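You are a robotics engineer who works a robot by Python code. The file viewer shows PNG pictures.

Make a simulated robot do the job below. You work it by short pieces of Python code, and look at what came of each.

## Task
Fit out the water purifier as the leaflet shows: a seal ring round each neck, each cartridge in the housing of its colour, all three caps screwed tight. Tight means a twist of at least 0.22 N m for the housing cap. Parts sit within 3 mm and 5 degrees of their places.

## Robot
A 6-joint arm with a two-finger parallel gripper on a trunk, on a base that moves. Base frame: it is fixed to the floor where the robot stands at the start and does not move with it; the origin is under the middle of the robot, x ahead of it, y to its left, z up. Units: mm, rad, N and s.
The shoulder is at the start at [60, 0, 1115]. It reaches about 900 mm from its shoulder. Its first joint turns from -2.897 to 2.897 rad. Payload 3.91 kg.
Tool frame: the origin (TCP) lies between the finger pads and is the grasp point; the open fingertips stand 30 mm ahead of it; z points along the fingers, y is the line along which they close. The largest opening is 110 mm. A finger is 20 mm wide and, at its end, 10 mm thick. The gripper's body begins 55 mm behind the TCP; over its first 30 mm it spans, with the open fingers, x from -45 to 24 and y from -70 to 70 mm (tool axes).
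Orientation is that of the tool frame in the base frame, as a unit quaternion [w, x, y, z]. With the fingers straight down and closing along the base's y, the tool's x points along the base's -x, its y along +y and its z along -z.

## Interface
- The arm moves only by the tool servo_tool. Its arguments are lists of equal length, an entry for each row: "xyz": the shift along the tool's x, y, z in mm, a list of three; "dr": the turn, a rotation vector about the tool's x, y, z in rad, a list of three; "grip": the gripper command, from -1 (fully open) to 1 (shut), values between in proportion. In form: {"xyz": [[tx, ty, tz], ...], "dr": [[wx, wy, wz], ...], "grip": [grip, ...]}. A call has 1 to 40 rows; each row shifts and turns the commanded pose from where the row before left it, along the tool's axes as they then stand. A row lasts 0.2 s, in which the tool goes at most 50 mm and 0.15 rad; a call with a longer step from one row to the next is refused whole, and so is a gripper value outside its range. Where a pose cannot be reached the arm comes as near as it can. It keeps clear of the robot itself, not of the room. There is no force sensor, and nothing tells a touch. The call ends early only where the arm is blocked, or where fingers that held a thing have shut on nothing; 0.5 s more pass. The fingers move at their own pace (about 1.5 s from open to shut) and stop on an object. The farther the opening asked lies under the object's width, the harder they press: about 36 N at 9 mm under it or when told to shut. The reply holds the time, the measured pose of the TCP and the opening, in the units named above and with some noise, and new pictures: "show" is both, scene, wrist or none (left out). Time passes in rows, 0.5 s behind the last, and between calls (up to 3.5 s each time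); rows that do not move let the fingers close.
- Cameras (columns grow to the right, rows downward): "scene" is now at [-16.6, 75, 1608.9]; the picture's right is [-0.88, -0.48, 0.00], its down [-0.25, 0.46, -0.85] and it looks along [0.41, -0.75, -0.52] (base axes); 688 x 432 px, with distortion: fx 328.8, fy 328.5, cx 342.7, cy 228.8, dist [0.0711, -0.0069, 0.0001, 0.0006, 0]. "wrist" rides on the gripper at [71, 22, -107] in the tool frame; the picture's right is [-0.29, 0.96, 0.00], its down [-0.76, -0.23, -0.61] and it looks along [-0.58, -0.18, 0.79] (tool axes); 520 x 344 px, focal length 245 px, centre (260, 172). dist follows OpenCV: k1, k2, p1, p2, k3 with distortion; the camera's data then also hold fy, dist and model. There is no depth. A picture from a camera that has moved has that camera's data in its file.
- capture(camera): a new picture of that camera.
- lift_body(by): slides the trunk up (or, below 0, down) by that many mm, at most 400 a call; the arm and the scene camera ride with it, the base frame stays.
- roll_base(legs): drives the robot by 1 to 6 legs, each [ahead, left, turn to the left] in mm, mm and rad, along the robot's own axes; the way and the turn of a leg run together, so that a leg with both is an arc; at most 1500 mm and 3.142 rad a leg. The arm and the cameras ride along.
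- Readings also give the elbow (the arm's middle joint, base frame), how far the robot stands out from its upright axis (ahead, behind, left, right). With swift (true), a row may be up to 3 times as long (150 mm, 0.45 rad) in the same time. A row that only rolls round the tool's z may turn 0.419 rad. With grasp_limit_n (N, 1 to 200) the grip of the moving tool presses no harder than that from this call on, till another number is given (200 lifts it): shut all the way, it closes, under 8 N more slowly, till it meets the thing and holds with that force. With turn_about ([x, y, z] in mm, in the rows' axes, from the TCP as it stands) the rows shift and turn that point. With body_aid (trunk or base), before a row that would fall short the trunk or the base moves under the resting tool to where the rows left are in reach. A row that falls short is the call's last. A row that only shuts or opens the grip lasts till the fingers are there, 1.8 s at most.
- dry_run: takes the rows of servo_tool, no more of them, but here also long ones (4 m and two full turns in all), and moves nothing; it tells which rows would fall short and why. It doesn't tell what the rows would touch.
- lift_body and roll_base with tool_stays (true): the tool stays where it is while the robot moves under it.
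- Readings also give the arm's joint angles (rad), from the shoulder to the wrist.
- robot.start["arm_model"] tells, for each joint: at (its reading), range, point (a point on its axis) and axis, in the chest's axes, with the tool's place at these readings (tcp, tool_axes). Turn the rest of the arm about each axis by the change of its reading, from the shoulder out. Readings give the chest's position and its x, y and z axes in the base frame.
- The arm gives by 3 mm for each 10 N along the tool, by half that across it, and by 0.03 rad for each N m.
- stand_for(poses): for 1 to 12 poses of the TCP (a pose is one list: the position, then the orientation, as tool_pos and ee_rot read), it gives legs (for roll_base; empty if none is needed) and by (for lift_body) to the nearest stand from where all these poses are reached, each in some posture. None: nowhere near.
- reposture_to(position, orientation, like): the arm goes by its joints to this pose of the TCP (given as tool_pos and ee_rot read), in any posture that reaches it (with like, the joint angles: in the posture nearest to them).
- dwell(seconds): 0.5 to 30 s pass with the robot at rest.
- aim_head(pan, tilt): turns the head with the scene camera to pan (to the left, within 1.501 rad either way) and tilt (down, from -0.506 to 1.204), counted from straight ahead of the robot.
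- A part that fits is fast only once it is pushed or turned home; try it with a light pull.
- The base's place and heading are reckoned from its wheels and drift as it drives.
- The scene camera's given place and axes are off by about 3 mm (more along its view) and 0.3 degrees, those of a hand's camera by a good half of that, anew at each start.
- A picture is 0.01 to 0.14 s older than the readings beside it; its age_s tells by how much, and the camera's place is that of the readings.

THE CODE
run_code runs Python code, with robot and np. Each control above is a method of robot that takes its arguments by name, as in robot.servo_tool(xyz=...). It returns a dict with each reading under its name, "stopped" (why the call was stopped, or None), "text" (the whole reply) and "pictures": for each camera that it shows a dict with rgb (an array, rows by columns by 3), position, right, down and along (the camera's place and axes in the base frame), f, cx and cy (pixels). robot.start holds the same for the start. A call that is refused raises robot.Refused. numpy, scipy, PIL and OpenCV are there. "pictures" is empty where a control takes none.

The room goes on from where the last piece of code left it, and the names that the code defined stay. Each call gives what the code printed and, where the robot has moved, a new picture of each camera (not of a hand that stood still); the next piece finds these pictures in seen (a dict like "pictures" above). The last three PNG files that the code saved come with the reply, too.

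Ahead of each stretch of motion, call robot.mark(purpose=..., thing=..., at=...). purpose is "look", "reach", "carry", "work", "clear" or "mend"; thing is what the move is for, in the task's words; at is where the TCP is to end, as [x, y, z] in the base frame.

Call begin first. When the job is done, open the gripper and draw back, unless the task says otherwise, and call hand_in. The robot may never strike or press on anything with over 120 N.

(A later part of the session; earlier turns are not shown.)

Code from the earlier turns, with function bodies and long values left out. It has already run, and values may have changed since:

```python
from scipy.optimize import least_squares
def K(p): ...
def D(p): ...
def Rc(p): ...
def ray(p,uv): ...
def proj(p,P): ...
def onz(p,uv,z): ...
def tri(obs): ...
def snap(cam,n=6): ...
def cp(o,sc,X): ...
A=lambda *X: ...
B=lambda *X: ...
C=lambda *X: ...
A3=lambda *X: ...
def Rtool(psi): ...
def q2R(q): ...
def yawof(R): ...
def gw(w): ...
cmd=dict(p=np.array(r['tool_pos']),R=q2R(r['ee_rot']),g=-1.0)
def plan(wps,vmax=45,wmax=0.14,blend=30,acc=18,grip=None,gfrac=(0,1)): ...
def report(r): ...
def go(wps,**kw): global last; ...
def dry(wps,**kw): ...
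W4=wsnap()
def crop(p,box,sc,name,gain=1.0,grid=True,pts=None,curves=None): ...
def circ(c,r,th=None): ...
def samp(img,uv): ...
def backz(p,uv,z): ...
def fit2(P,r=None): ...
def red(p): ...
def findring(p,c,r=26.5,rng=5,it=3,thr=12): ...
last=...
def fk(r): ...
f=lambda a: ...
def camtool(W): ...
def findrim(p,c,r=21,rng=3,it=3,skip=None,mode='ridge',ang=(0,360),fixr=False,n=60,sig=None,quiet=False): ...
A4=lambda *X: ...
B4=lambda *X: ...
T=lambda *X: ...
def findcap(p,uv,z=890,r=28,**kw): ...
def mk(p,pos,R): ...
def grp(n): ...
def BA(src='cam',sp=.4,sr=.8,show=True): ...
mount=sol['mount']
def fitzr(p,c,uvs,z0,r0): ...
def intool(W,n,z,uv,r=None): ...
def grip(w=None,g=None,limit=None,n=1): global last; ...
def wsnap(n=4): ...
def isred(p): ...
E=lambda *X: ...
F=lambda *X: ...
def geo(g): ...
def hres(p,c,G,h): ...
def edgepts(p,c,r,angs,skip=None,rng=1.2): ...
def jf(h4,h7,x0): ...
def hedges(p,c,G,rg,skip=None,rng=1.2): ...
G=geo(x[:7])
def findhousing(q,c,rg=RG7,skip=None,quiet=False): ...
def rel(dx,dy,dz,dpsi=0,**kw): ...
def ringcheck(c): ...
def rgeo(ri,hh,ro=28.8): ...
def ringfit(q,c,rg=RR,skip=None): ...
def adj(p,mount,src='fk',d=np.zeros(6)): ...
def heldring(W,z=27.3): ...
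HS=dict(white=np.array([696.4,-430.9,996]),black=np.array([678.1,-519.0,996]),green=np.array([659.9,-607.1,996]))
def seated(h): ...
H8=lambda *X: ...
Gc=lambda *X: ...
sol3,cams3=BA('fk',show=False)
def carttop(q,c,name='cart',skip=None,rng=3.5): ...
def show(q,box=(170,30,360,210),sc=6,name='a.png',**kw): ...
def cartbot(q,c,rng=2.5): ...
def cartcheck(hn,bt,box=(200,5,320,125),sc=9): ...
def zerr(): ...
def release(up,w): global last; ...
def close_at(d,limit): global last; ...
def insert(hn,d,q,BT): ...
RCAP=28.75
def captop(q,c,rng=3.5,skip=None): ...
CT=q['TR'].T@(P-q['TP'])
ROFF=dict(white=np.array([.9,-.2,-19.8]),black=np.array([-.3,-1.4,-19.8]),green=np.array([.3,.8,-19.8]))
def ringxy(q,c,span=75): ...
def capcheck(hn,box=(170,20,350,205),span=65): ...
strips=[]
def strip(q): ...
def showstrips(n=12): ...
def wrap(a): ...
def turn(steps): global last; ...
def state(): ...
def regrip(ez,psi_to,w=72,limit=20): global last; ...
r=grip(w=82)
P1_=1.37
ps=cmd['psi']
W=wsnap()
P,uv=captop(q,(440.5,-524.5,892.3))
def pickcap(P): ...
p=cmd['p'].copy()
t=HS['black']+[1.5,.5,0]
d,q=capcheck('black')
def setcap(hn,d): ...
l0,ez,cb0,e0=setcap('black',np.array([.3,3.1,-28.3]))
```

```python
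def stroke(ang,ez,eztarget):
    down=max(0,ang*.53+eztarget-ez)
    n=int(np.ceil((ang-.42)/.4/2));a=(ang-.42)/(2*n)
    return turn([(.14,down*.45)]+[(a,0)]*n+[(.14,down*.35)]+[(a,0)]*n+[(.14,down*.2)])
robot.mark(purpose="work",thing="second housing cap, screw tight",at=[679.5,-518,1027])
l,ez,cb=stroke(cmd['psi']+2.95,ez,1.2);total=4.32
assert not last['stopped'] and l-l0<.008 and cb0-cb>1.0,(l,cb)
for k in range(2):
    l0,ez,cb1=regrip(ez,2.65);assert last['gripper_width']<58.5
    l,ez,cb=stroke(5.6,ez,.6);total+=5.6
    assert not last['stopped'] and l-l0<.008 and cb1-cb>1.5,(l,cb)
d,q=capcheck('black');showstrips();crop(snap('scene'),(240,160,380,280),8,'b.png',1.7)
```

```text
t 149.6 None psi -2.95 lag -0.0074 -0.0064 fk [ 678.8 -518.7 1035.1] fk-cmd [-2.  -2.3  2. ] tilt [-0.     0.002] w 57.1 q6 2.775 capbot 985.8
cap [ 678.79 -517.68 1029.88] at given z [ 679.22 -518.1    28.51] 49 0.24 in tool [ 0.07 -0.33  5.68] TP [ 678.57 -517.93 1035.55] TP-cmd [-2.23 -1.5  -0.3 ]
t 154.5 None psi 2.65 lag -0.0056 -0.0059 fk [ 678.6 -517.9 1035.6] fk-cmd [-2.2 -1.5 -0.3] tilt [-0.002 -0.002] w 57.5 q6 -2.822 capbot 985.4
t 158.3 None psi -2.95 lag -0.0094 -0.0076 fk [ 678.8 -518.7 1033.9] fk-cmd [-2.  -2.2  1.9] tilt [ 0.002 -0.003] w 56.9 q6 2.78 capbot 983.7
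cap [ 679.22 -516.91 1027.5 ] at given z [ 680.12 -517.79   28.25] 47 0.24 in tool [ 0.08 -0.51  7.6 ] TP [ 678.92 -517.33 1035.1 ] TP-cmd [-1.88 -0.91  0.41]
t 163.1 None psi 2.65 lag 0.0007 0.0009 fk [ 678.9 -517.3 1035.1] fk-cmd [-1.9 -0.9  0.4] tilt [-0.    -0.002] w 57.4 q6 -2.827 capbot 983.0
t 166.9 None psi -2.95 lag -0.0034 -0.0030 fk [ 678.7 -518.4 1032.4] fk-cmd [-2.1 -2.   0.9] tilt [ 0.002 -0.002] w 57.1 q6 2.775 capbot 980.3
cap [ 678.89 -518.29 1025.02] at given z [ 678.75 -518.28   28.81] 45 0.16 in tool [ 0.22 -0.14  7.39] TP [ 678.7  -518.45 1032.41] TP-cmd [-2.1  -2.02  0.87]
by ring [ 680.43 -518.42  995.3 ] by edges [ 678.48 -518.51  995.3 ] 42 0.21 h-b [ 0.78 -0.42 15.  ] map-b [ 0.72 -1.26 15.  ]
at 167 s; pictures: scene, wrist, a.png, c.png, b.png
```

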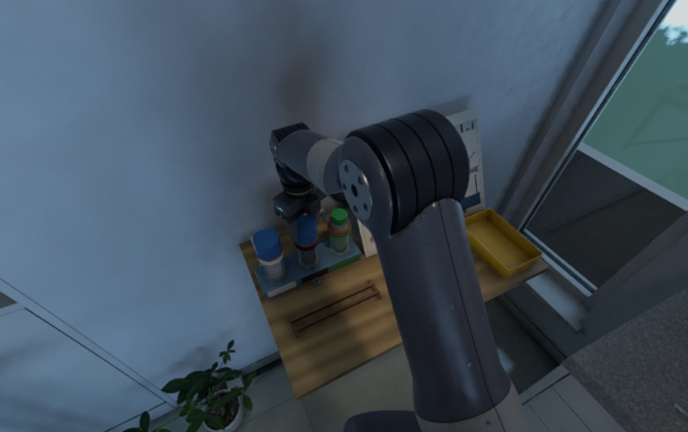

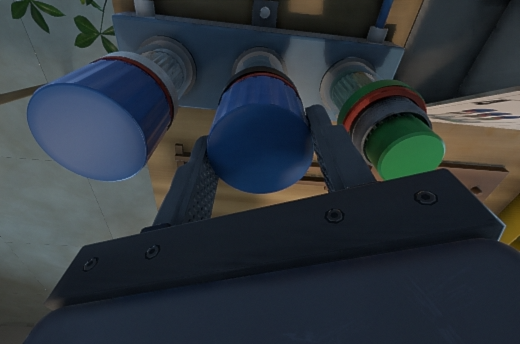

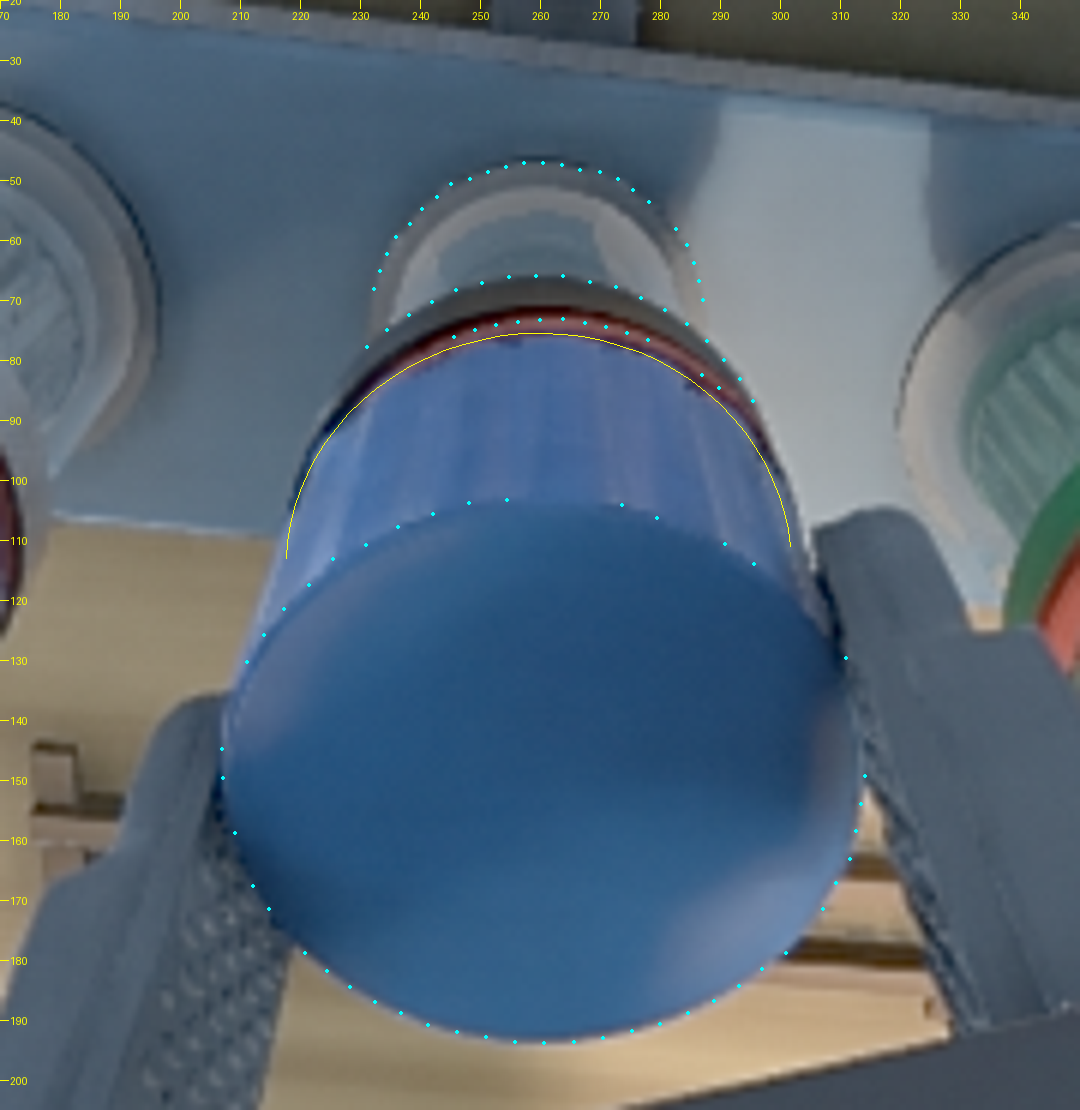

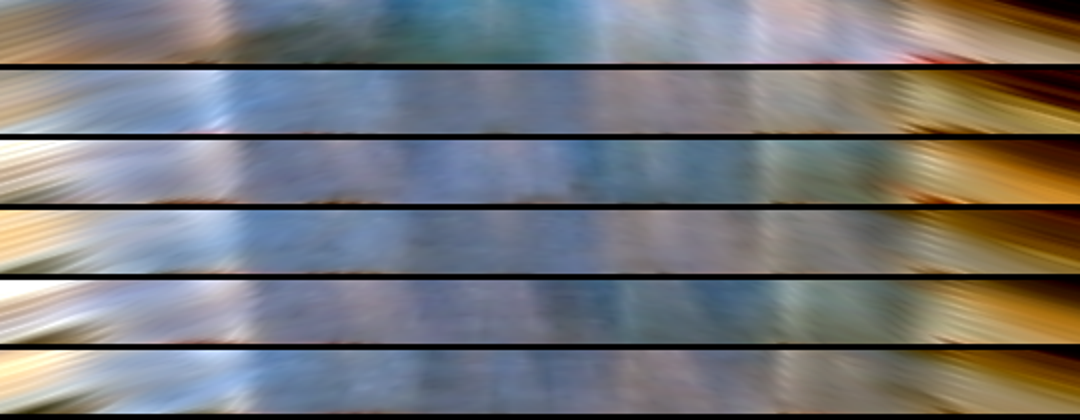

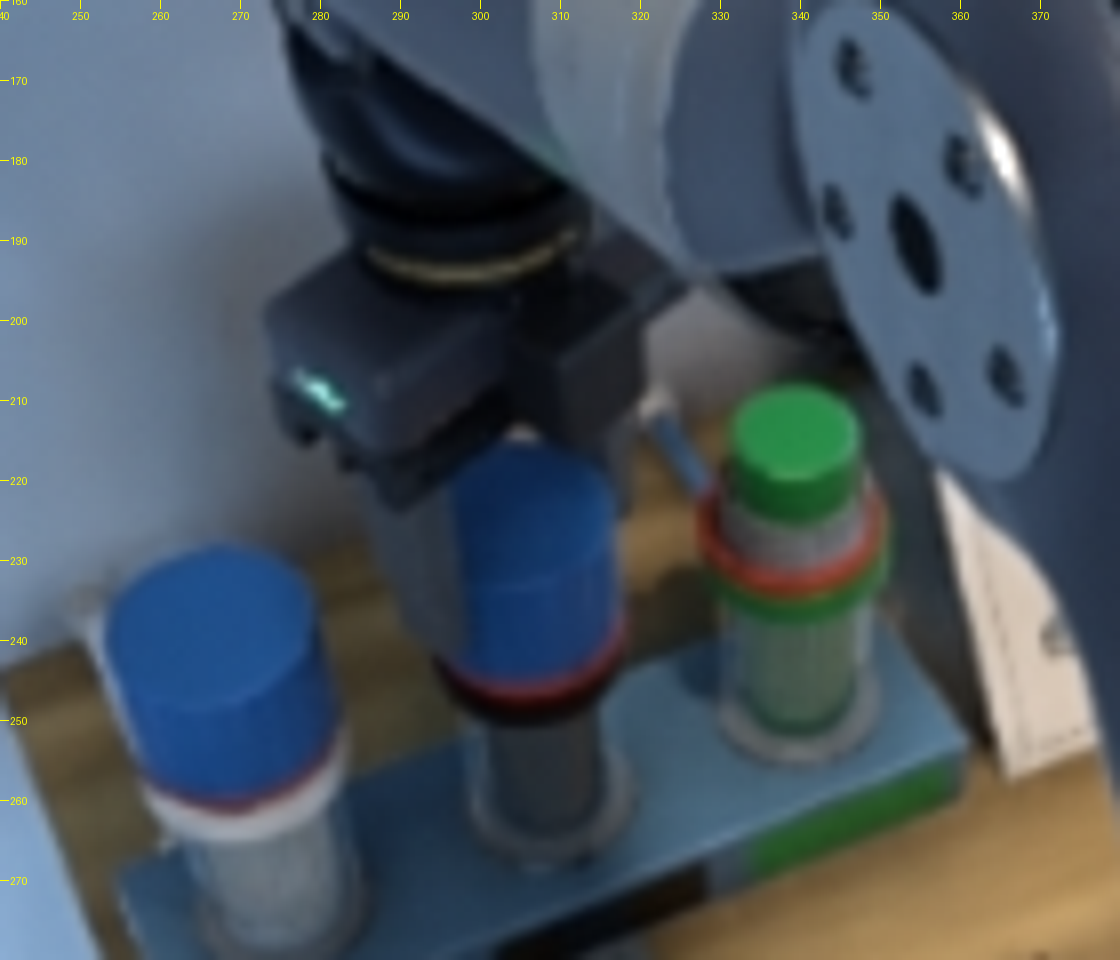

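```python
def finish(total,psi_to,psimin):
    strips.clear()
    l0,ez,cb=regrip(-.8,psi_to);assert last['gripper_width']<58.5
    a=18.55-total
    l,ez,cb=stroke(a,ez,0);total+=a
    base=min(l,l0) if l-l0>.007 else (l+l0)/2
    while l-base<.008 and cmd['psi']-.45>psimin and not last['stopped']:
        l,ez,cb=turn([(.25,0),(.2,0)]);total+=.45
    if l-base>=.008:
        l,ez,cb=turn([(.1,0)]);total+=.1
    print('total',total,'twist',(l-base)/.03);return l,base
l,base=finish(total,1.9,-3.05)
d,q=capcheck('black');showstrips();crop(snap('scene'),(240,160,380,280),8,'b.png',1.7)
```

```text
cap [ 679.99 -517.92 1026.05] at given z [ 679.93 -516.41   29.36] 43 0.26 in tool [ 1.55 -0.37  5.28] TP [ 679.15 -516.56 1031.33] TP-cmd [-1.66 -0.14 -0.2 ]
t 171.5 None psi 1.90 lag -0.0010 0.0003 fk [ 679.1 -516.6 1031.3] fk-cmd [-1.7 -0.1 -0.2] tilt [ 0.001 -0.001] w 57.4 q6 -2.077 capbot 981.6
t 174.1 None psi -1.13 lag -0.0016 -0.0021 fk [ 680.4 -520.5 1029.2] fk-cmd [-0.4 -4.  -0.5] tilt [ 0.003 -0.005] w 57.4 q6 0.955 capbot 979.5
t 174.8 None psi -1.58 lag 0.0078 0.0059 fk [ 679.  -519.1 1028.4] fk-cmd [-1.8 -2.7 -1.3] tilt [-0.002 -0.006] w 57.5 q6 1.4 capbot 978.7
t 175.6 None psi -2.03 lag 0.0128 0.0161 fk [ 679.6 -517.3 1030.9] fk-cmd [-1.2 -0.9  1.2] tilt [ 0.    -0.002] w 57.5 q6 1.838 capbot 981.1
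t 176.2 None psi -2.13 lag 0.0034 0.0059 fk [ 679.1 -518.6 1030.6] fk-cmd [-1.7 -2.2  0.9] tilt [-0.001 -0.002] w 57.5 q6 1.946 capbot 980.8
total 19.55 twist 0.19037637571135785
cap [ 678.92 -518.17 1024.74] at given z [ 679.21 -517.91   28.6 ] 50 0.5 in tool [ 0.28 -0.33  5.86] TP [ 679.07 -518.58 1030.6 ] TP-cmd [-1.73 -2.15  0.88]
Traceback (most recent call last):
  File "code60", line 13, in <module>
    d,q=capcheck('black');showstrips();crop(snap('scene'),(240,160,380,280),8,'b.png',1.7)
        ~~~~~~~~^^^^^^^^^
  File "code47", line 15, in capcheck
    c,ur=ringxy(q,HS[hn]+ROFF[hn],span);h=c-ROFF[hn];h1=h.copy()
         ~~~~~~^^^^^^^^^^^^^^^^^^^^^^^^
  File "code47", line 10, in ringxy
    Pp=backz(q,out,c[2]);o=least_squares(lambda a:np.hypot(*(Pp[:,:2]-a).T)-26.88,c[:2],loss='soft_l1',f_scale=.3);c[:2]=o.x
  File "code9", line 27, in backz
    n=cv2.undistortPoints(np.array(uv,float).reshape(-1,1,2),K(p),D(p))[:,0]
      ~~~~~~~~~~~~~~~~~~~^^^^^^^^^^^^^^^^^^^^^^^^^^^^^^^^^^^^^^^^^^^^^^
cv2.error: OpenCV(4.12.0) /io/opencv/modules/calib3d/src/undistort.dispatch.cpp:347: error: (-215:Assertion failed) CV_IS_MAT(_src) && CV_IS_MAT(_dst) && (_src->rows == 1 || _src->cols == 1) && (_dst->rows == 1 || _dst->cols == 1) && _src->cols + _src->rows - 1 == _dst->rows + _dst->cols - 1 && (CV_MAT_TYPE(_src->type) == CV_32FC2 || CV_MAT_TYPE(_src->type) == CV_64FC2) && (CV_MAT_TYPE(_dst->type) == CV_32FC2 || CV_MAT_TYPE(_dst->type) == CV_64FC2) in function 'cvUndistortPointsInternal'
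at 176 s; pictures: scene, wrist
```

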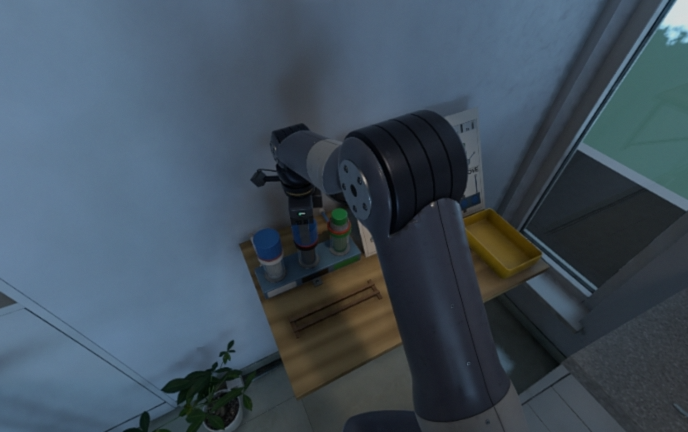

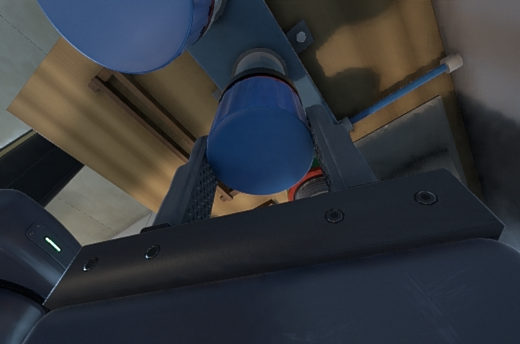

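```python
W=wsnap(8);q=adj(W,mount);showstrips()
def capdepth(q,hn,name='a.png'):
    P,uv=captop(q,q['TP']+q['TR']@CT,rng=2)
    h=np.r_[P[:2],HS[hn][2]]
    # joint fit: common vertical axis; cap top z, housing z
    GC=dict(t=(0,RCAP),b=(-44.5,RCAP))
    x=np.r_[P,h[2]]
    for i in range(3):
        e1=hedges(q,x[:3],GC,dict(t=(0,360),b=(-70,70)),rng=1.3);e2=hedges(q,x[[0,1,3]],G,dict(f=(-65,65),e=(-75,75),h=(-75,75)),rng=1.3)
        o=least_squares(lambda x:np.r_[hres(q,x[:3],GC,e1),hres(q,x[[0,1,3]],G,e2)],x,loss='soft_l1',f_scale=.3);x=o.x
    print('fit',x.round(2),'cap top over neck top',(x[2]-x[3]).round(2),o.fun.std().round(2))
    show(q,(195,35,325,205),7,name,pts=np.vstack([*e1.values(),*e2.values()]))
capdepth(q,'black')
crop(snap('scene',8),(240,190,360,290),10,'b.png',1.8)
```

```text
cap [ 678.57 -518.58 1024.31] at given z [ 679.07 -518.13   28.49] 50 0.51 in tool [-0.26 -0.42  6.3 ] TP [ 679.07 -518.58 1030.6 ] TP-cmd [-1.73 -2.15  0.88]
fit [ 678.98 -518.39 1024.55  999.26] cap top over neck top 25.29 0.24
at 176 s; pictures: c.png, a.png, b.png
```

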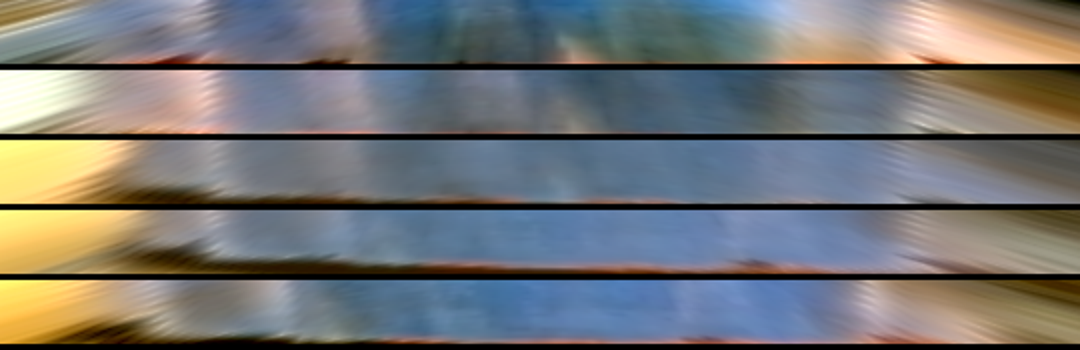

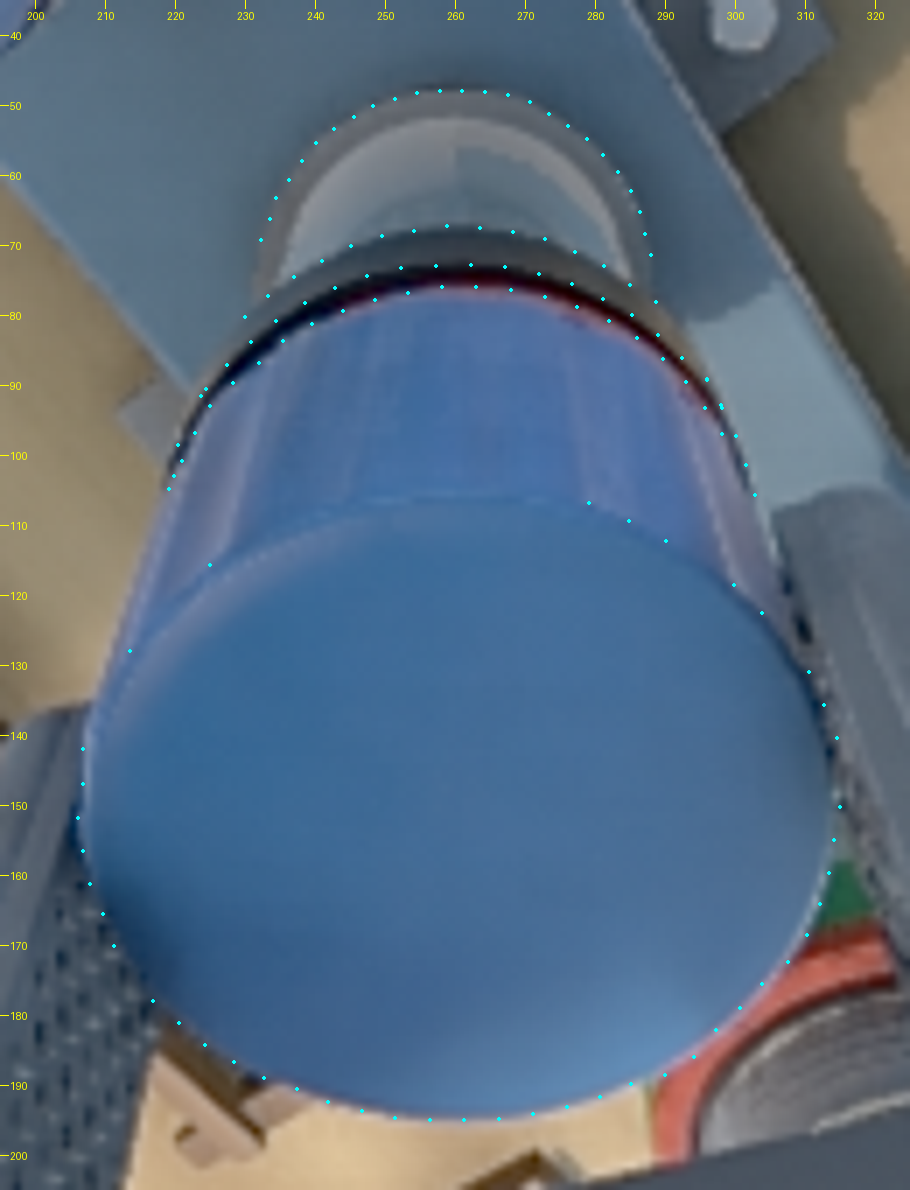

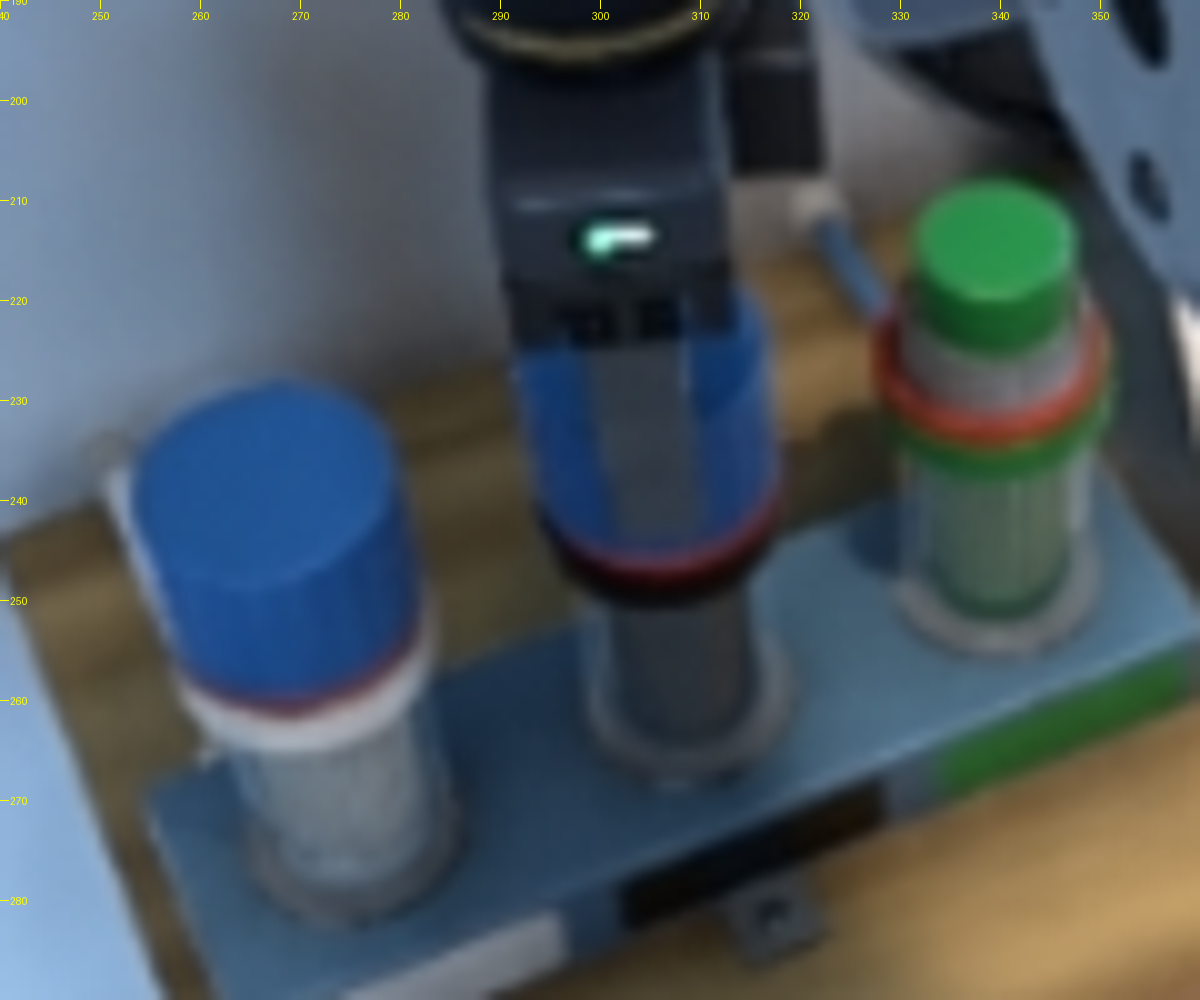

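```python
q4=adj(W4,mount);cS=cams3['S3'];rad=q4['TR']@np.array([71,22,0])/74.3;nrm=np.cross(rad,[0,0,1])
for X in [(232,447),(265,465),(298,440),(240,415),(265,398)]:
    o,d_=ray(cS,A3(*X));Y=o+d_*((q4['TP']-o)@nrm)/(d_@nrm)-q4['TP'];print('camera body r, height',(Y@rad).round(),Y[2].round())
robot.mark(purpose="clear",thing="second housing cap",at=[679,-518,1090])
r=grip(w=78);assert r['gripper_width']>70
state();W=wsnap();capdepth(adj(W,mount),'black','c.png')
robot.mark(purpose="reach",thing="third housing cap",at=[418,-633,896])
p=cmd['p'].copy();ps=cmd['psi'];P2_=.9
go([(p[0],p[1],1094,ps+.1),(420.5,-633,1045,P2_-.45),(420.5,-633,938,P2_)],blend=[26,55],wmax=.147)
W=wsnap();q=adj(W,mount);P,uv=captop(q,(418,-632.5,892.3))
show(q,(0,0,520,344),3,pts=uv);crop(snap('scene'),(220,180,440,400),5,'b.png',1.7)
```

```text
camera body r, height 100.0 110.0
camera body r, height 87.0 93.0
camera body r, height 67.0 109.0
camera body r, height 90.0 133.0
camera body r, height 76.0 143.0
t 177.0 stop None pos [678.8, -517.7, 1029.5] err [-2.001 -1.276 -0.228] roterr [-0.004 -0.    -0.006] w 78.2 q [-0.597, 0.806, 0.0, 1.148, -0.002, 1.189, 1.957] chest [103.2, -379.7, 1116.1]
t 177.0 None psi -2.13 lag -0.0056 -0.0051 fk [ 678.3 -518.8 1031.2] fk-cmd [-2.5 -2.4  1.5] tilt [-0.002 -0.002] w 78.2 q6 1.957 capbot 981.4
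cap [ 678.6  -519.82 1024.21] at given z [ 679.44 -519.06   28.31] 48 0.37 in tool [-0.65  0.81  6.99] TP [ 678.29 -518.82 1031.2 ] TP-cmd [-2.51 -2.39  1.47]
fit [ 679.16 -519.4  1024.78  999.26] cap top over neck top 25.52 0.26
t 183.0 stop None pos [417.4, -632.0, 939.6] err [-3.1  1.   1.6] roterr [ 0.     0.    -0.004] w 78.2 q [-0.12, 0.581, 0.0, 1.941, 0.0, 0.618, -1.553] chest [101.9, -379.5, 1115.4]
cap [ 418.86 -632.85  892.63] at given z [ 418.99 -632.76   28.81] 53 0.19 in tool [-0.32 -0.96 47.68] TP [ 417.86 -632.52  940.31] TP-cmd [-2.64  0.48  2.31]
at 183 s; pictures: scene, wrist, c.png, a.png, b.png
```

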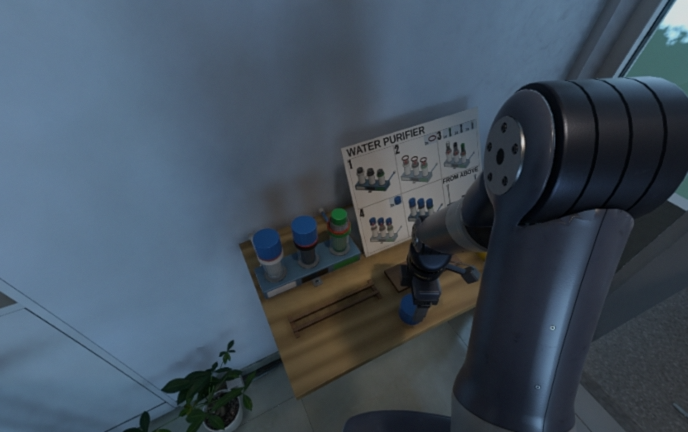

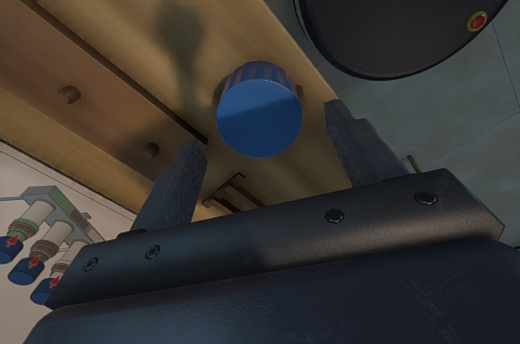

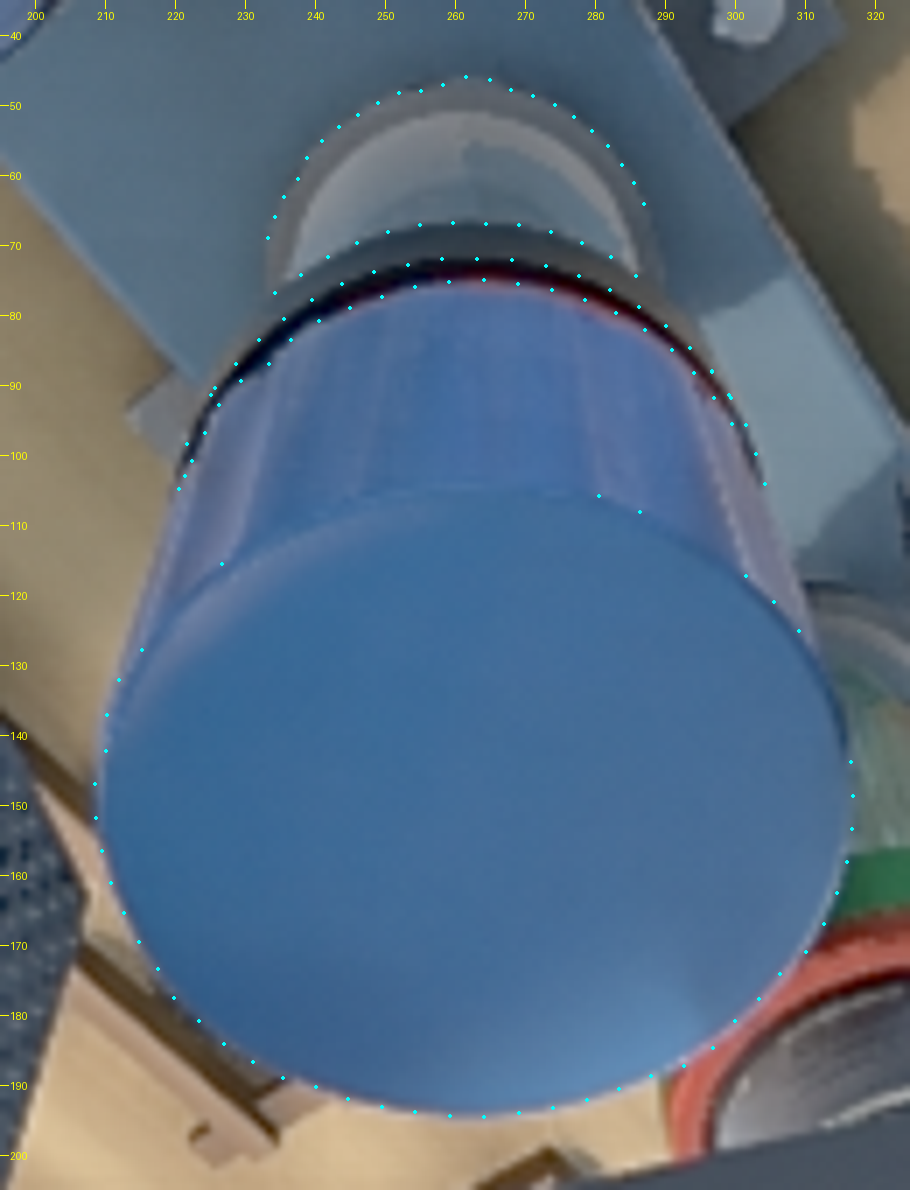

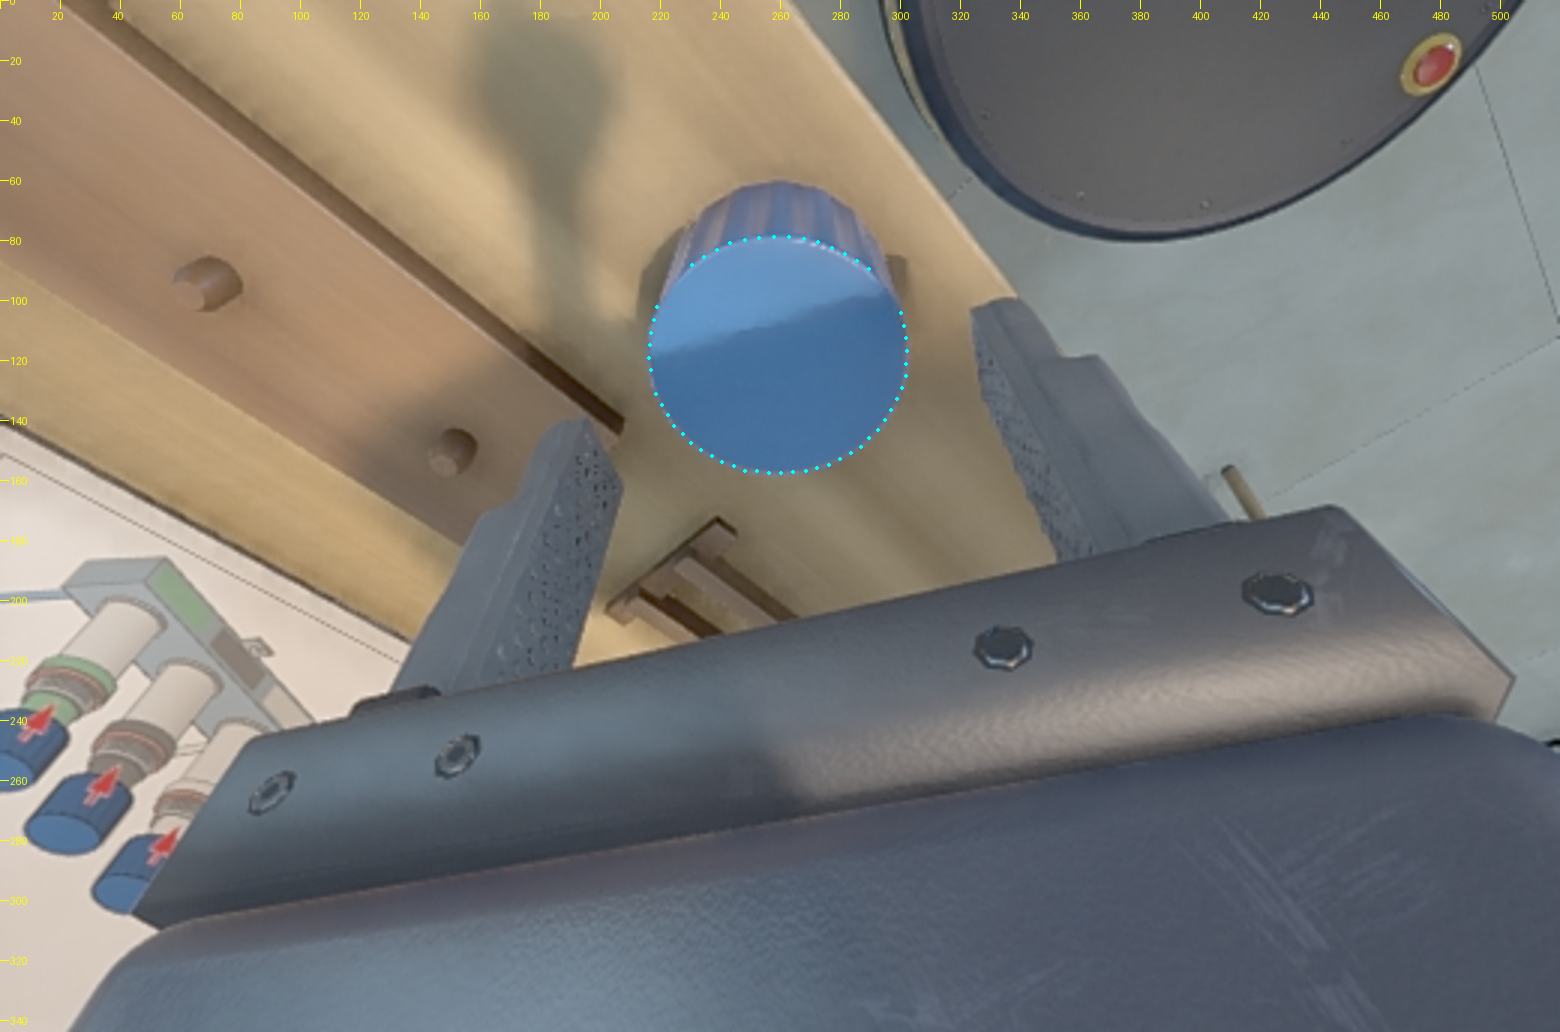

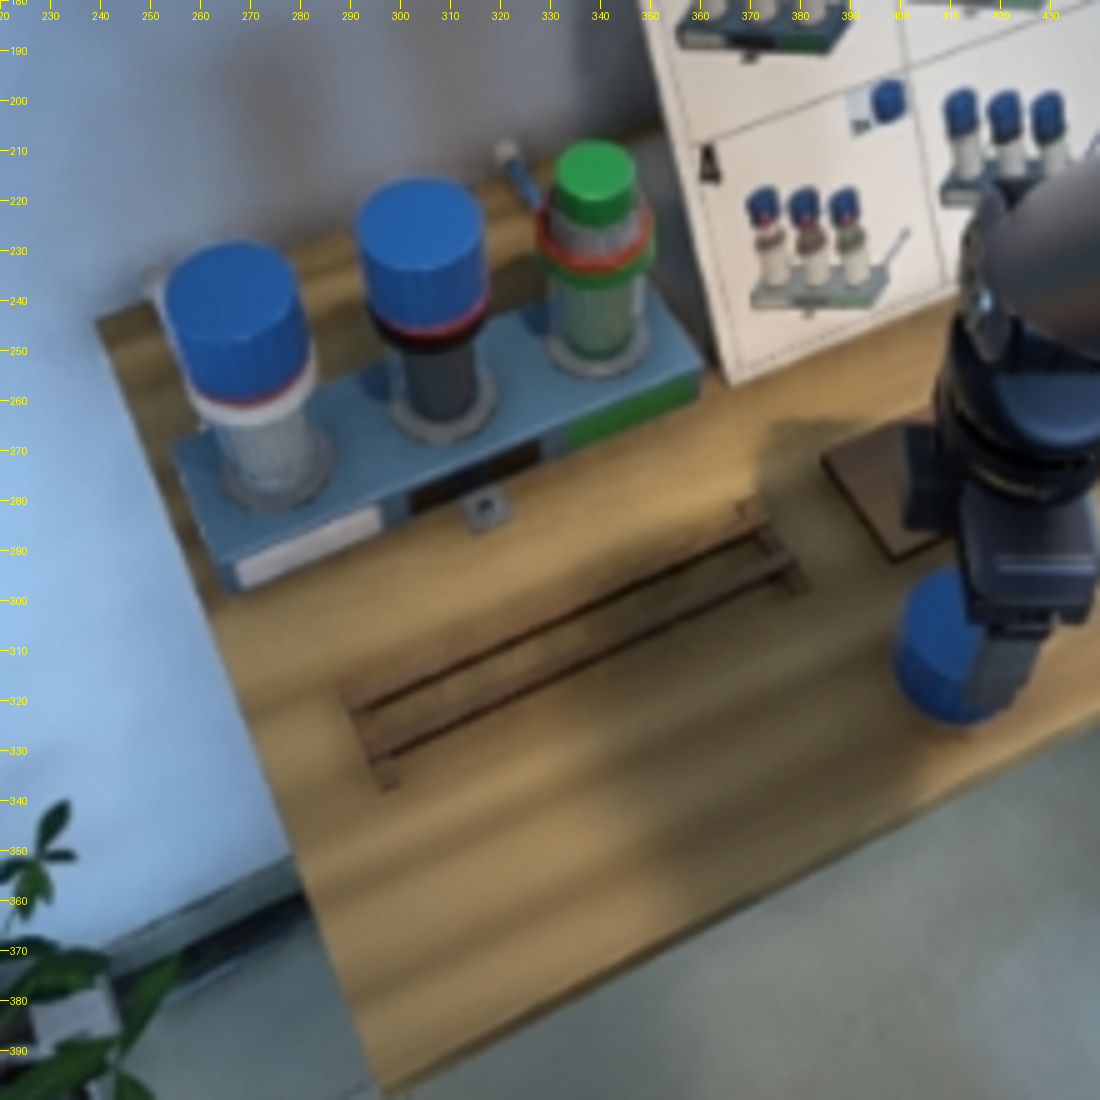

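```python
rel(.6,-.3,-43.3,vmax=20,acc=9,grip=gw(73),gfrac=(.8,1))
pickcap(P)
robot.mark(purpose="carry",thing="third housing cap onto the green housing",at=[661,-607,1037])
p=cmd['p'].copy();t=HS['green']+[2.2,2.2,0]
go([(p[0],p[1],1104,P2_),(t[0],t[1],1100,1.6),(t[0],t[1],1073,1.6)],blend=[95,16])
d,q=capcheck('green');crop(snap('scene'),(240,120,420,290),7,'b.png',1.7)
```

```text
t 184.4 stop None pos [420.0, -631.5, 895.4] err [-1.1  1.8  0.7] roterr [ 0.001  0.003 -0.004] w 73.2 q [-0.122, 0.709, 0.0, 1.943, 0.0, 0.492, -1.55] chest [102.1, -379.5, 1115.4]
cap [ 418.23 -632.21  892.2 ] at given z [ 417.99 -632.38   28.63] 54 0.24 in tool [ 0.35 -0.46  3.47] TP [ 418.09 -631.65  895.67] TP-cmd [-3.01  1.65  0.97]
t 186.0 stop None pos [418.2, -633.6, 895.8] err [-2.615  0.136  0.435] roterr [-0.001  0.006 -0.007] w 56.3 q [-0.12, 0.709, 0.0, 1.941, -0.005, 0.497, -1.546] chest [102.1, -379.6, 1115.4]
cap [ 418.15 -632.53  892.38] at given z [ 418.25 -632.46   28.8 ] 52 0.27 in tool [-0.62 -0.51  3.55] TP [ 417.38 -632.69  895.93] TP-cmd [-3.44  1.04  0.57]
t 189.2 stop None pos [661.9, -604.7, 1072.6] err [-1.5  0.5 -0.4] roterr [-0.006  0.003 -0.007] w 56.3 q [-0.435, 0.771, 0.0, 1.072, -0.003, 1.299, -1.934] chest [102.9, -379.7, 1115.5]
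cap [ 661.08 -605.44 1070.46] at given z [ 661.23 -604.85   28.99] 57 0.71 in tool [-0.05 -0.4   2.67] TP [ 660.69 -605.48 1073.13] TP-cmd [-2.71 -0.28  0.13]
by ring [ 661.05 -604.47  995.2 ] by edges [ 660.25 -605.27  995.2 ] 39 0.34 h-b [ -0.37   0.12 -29.88] map-b [  0.18  -2.42 -29.88]
at 189 s; pictures: scene, wrist, c.png, a.png, b.png
```

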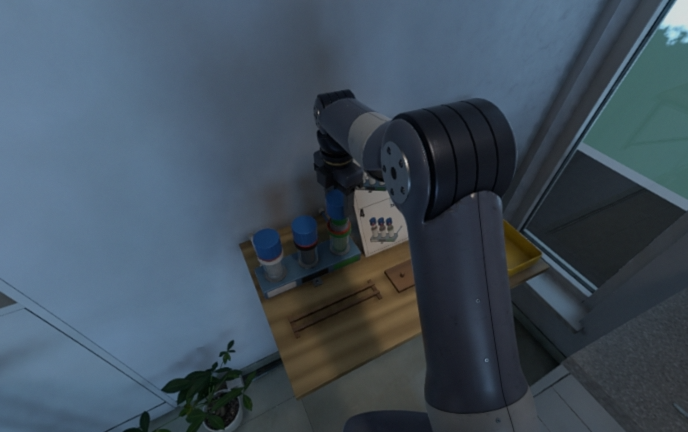

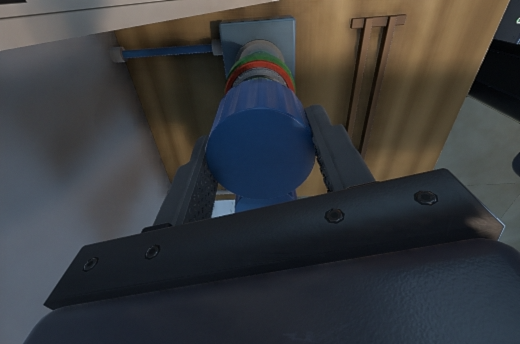

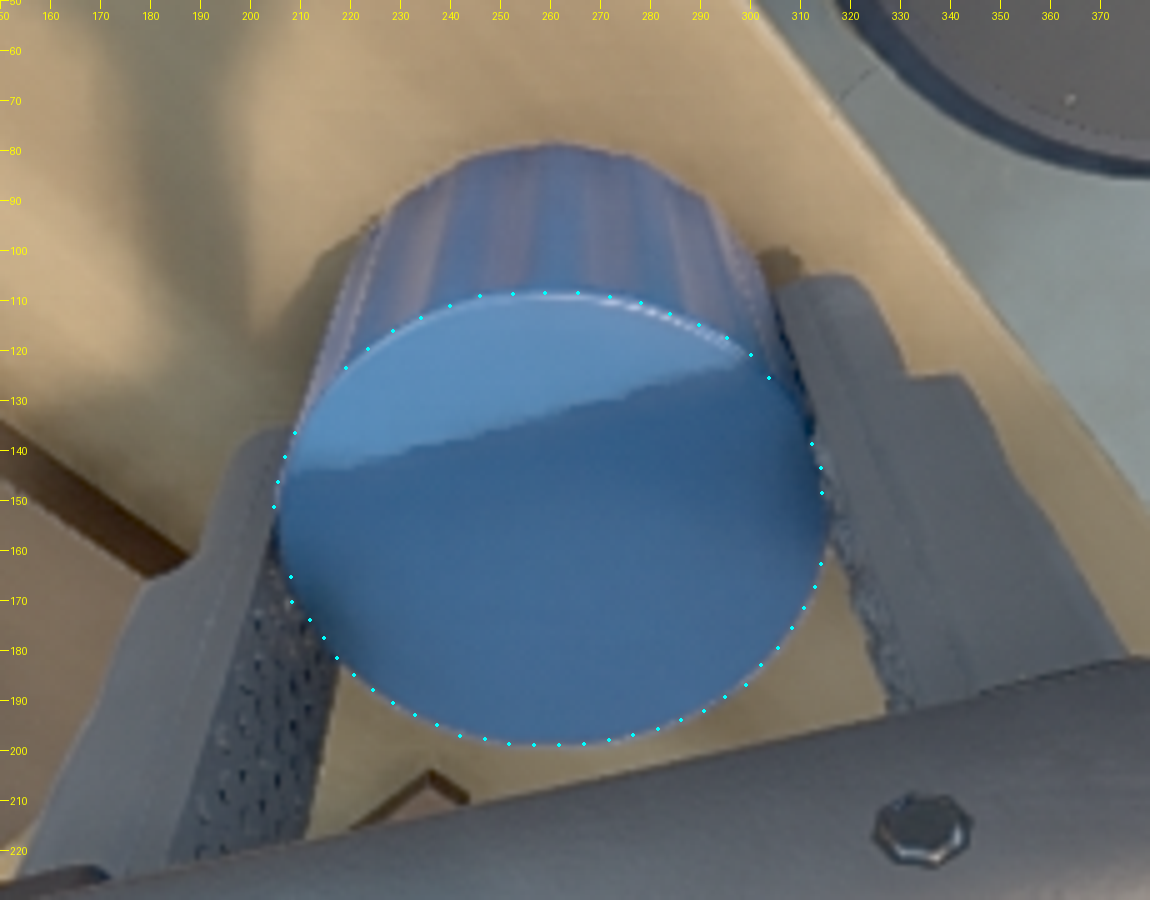

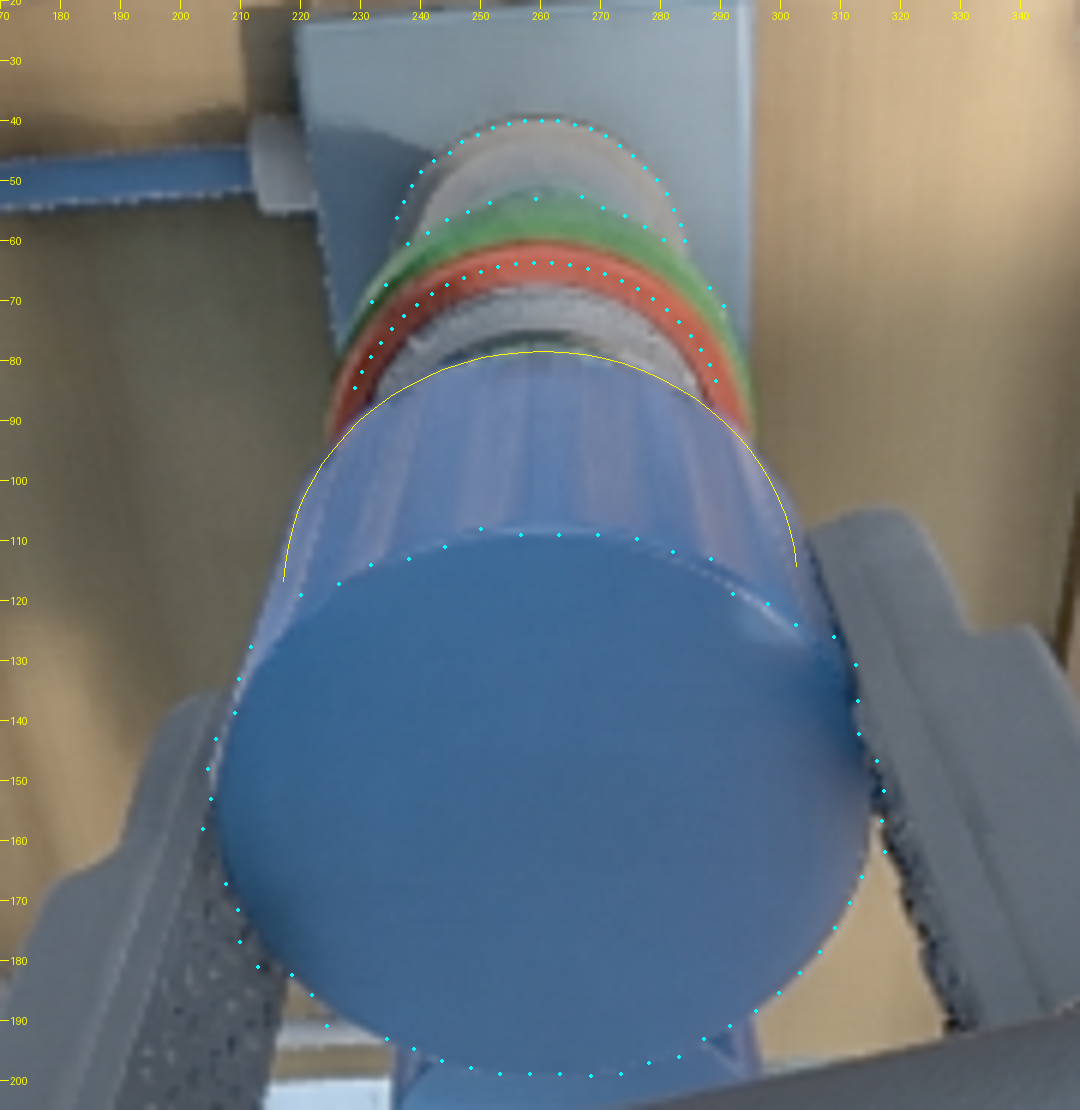

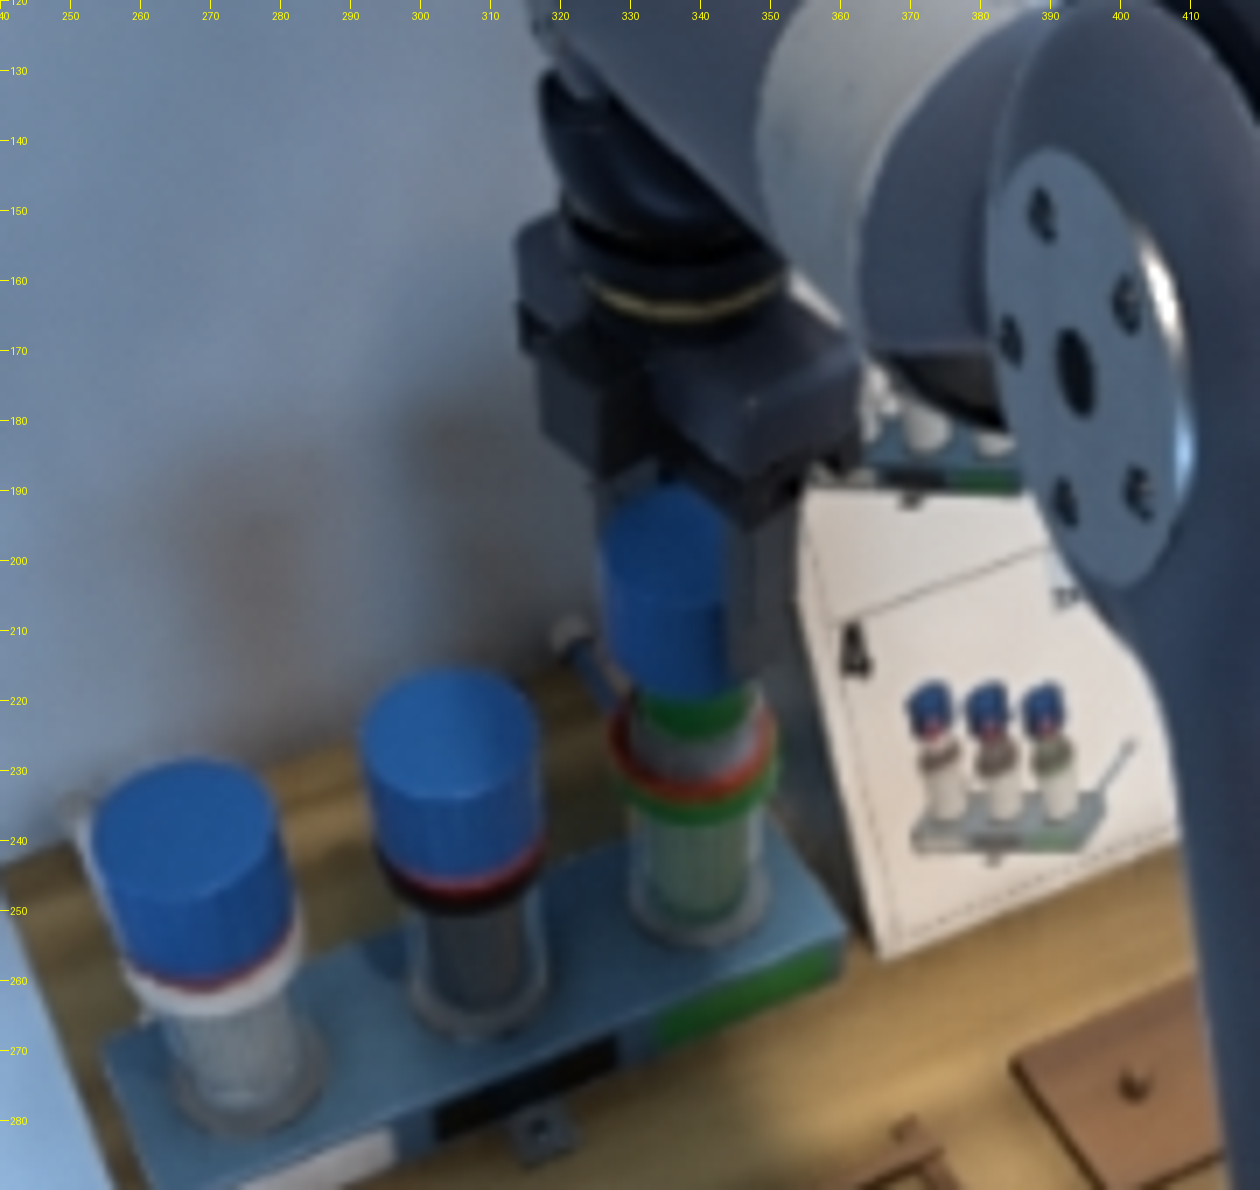

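```python
l0,ez,cb0,e0=setcap('green',d)
assert 6<HS['green'][2]-cb0<10.5
robot.mark(purpose="work",thing="third housing cap, screw tight",at=[661,-606,1027])
l,ez,cb=stroke(cmd['psi']+3.11,ez,e0+1.8);total=4.71
print('sank',cb0-cb,'lag',l-l0)
W=wsnap();q=adj(W,mount);capdepth(q,'green');showstrips();show(q,(0,0,520,344),3,'b.png')
```

```text
t 190.5 stop None pos [661.3, -605.5, 1046.3] err [-1.821 -0.387 -0.024] roterr [-0.006  0.003 -0.007] w 56.3 q [-0.435, 0.798, 0.0, 1.107, -0.003, 1.237, -1.934] chest [103.0, -379.7, 1115.5]
cap [ 660.65 -605.62 1045.14] at given z [ 660.88 -604.75   29.11] 44 0.33 in tool [ 0.25 -0.28  2.24] TP [ 660.37 -605.36 1047.38] TP-cmd [-2.75 -0.25  1.05]
by ring [ 661.53 -604.27  995.2 ] by edges [ 661.13 -604.79  995.2 ] 41 0.23 h-b [ 0.54  0.37 -4.13] map-b [ 0.41 -2.51 -4.13]
   fk [ 660.37 -605.36 1047.38] fk-cmd [-2.75 -0.25  1.05]
t 191.7 stop None pos [661.3, -605.2, 1035.8] err [-2.144 -0.307  3.903] roterr [-0.003  0.003 -0.007] w 56.3 q [-0.435, 0.813, 0.0, 1.117, -0.002, 1.21, -1.934] chest [103.0, -379.7, 1115.7]
t 191.7 None psi 1.60 lag -0.0066 -0.0060 fk [ 661.3 -605.4 1036.3] fk-cmd [-2.1 -0.6  4.4] tilt [ 0.    -0.002] w 56.3 q6 -1.934 capbot 988.3
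pressed 3.3550037300203712 below neck top 6.942429200836841
cap [ 661.68 -605.78 1034.21] at given z [ 661.94 -604.83   29.14] 46 0.34 in tool [ 0.34 -0.37  2.1 ] TP [ 661.31 -605.45 1036.31] TP-cmd [-2.14 -0.55  4.41]
by ring [ 661.76 -605.5   995.2 ] by edges [ 661.68 -604.81  995.2 ] 44 0.25 h-b [-0.11 -0.23  6.94] map-b [-0.62 -2.48  6.94]
t 195.1 None psi -3.11 lag 0.0024 0.0023 fk [ 660.3 -606.1 1033.7] fk-cmd [-3.1 -1.2  2.7] tilt [ 0.001 -0.   ] w 56.3 q6 2.765 capbot 985.6
sank 2.6555370650919485 lag 0.00863697721521417
cap [ 660.08 -605.81 1030.59] at given z [ 659.75 -605.73   28.88] 44 0.14 in tool [-0.21 -0.29  3.06] TP [ 660.3  -606.09 1033.65] TP-cmd [-3.15 -1.19  2.69]
fit [ 660.03 -605.94 1030.59  996.91] cap top over neck top 33.68 0.25
at 195 s; pictures: scene, wrist, a.png, c.png, b.png
```

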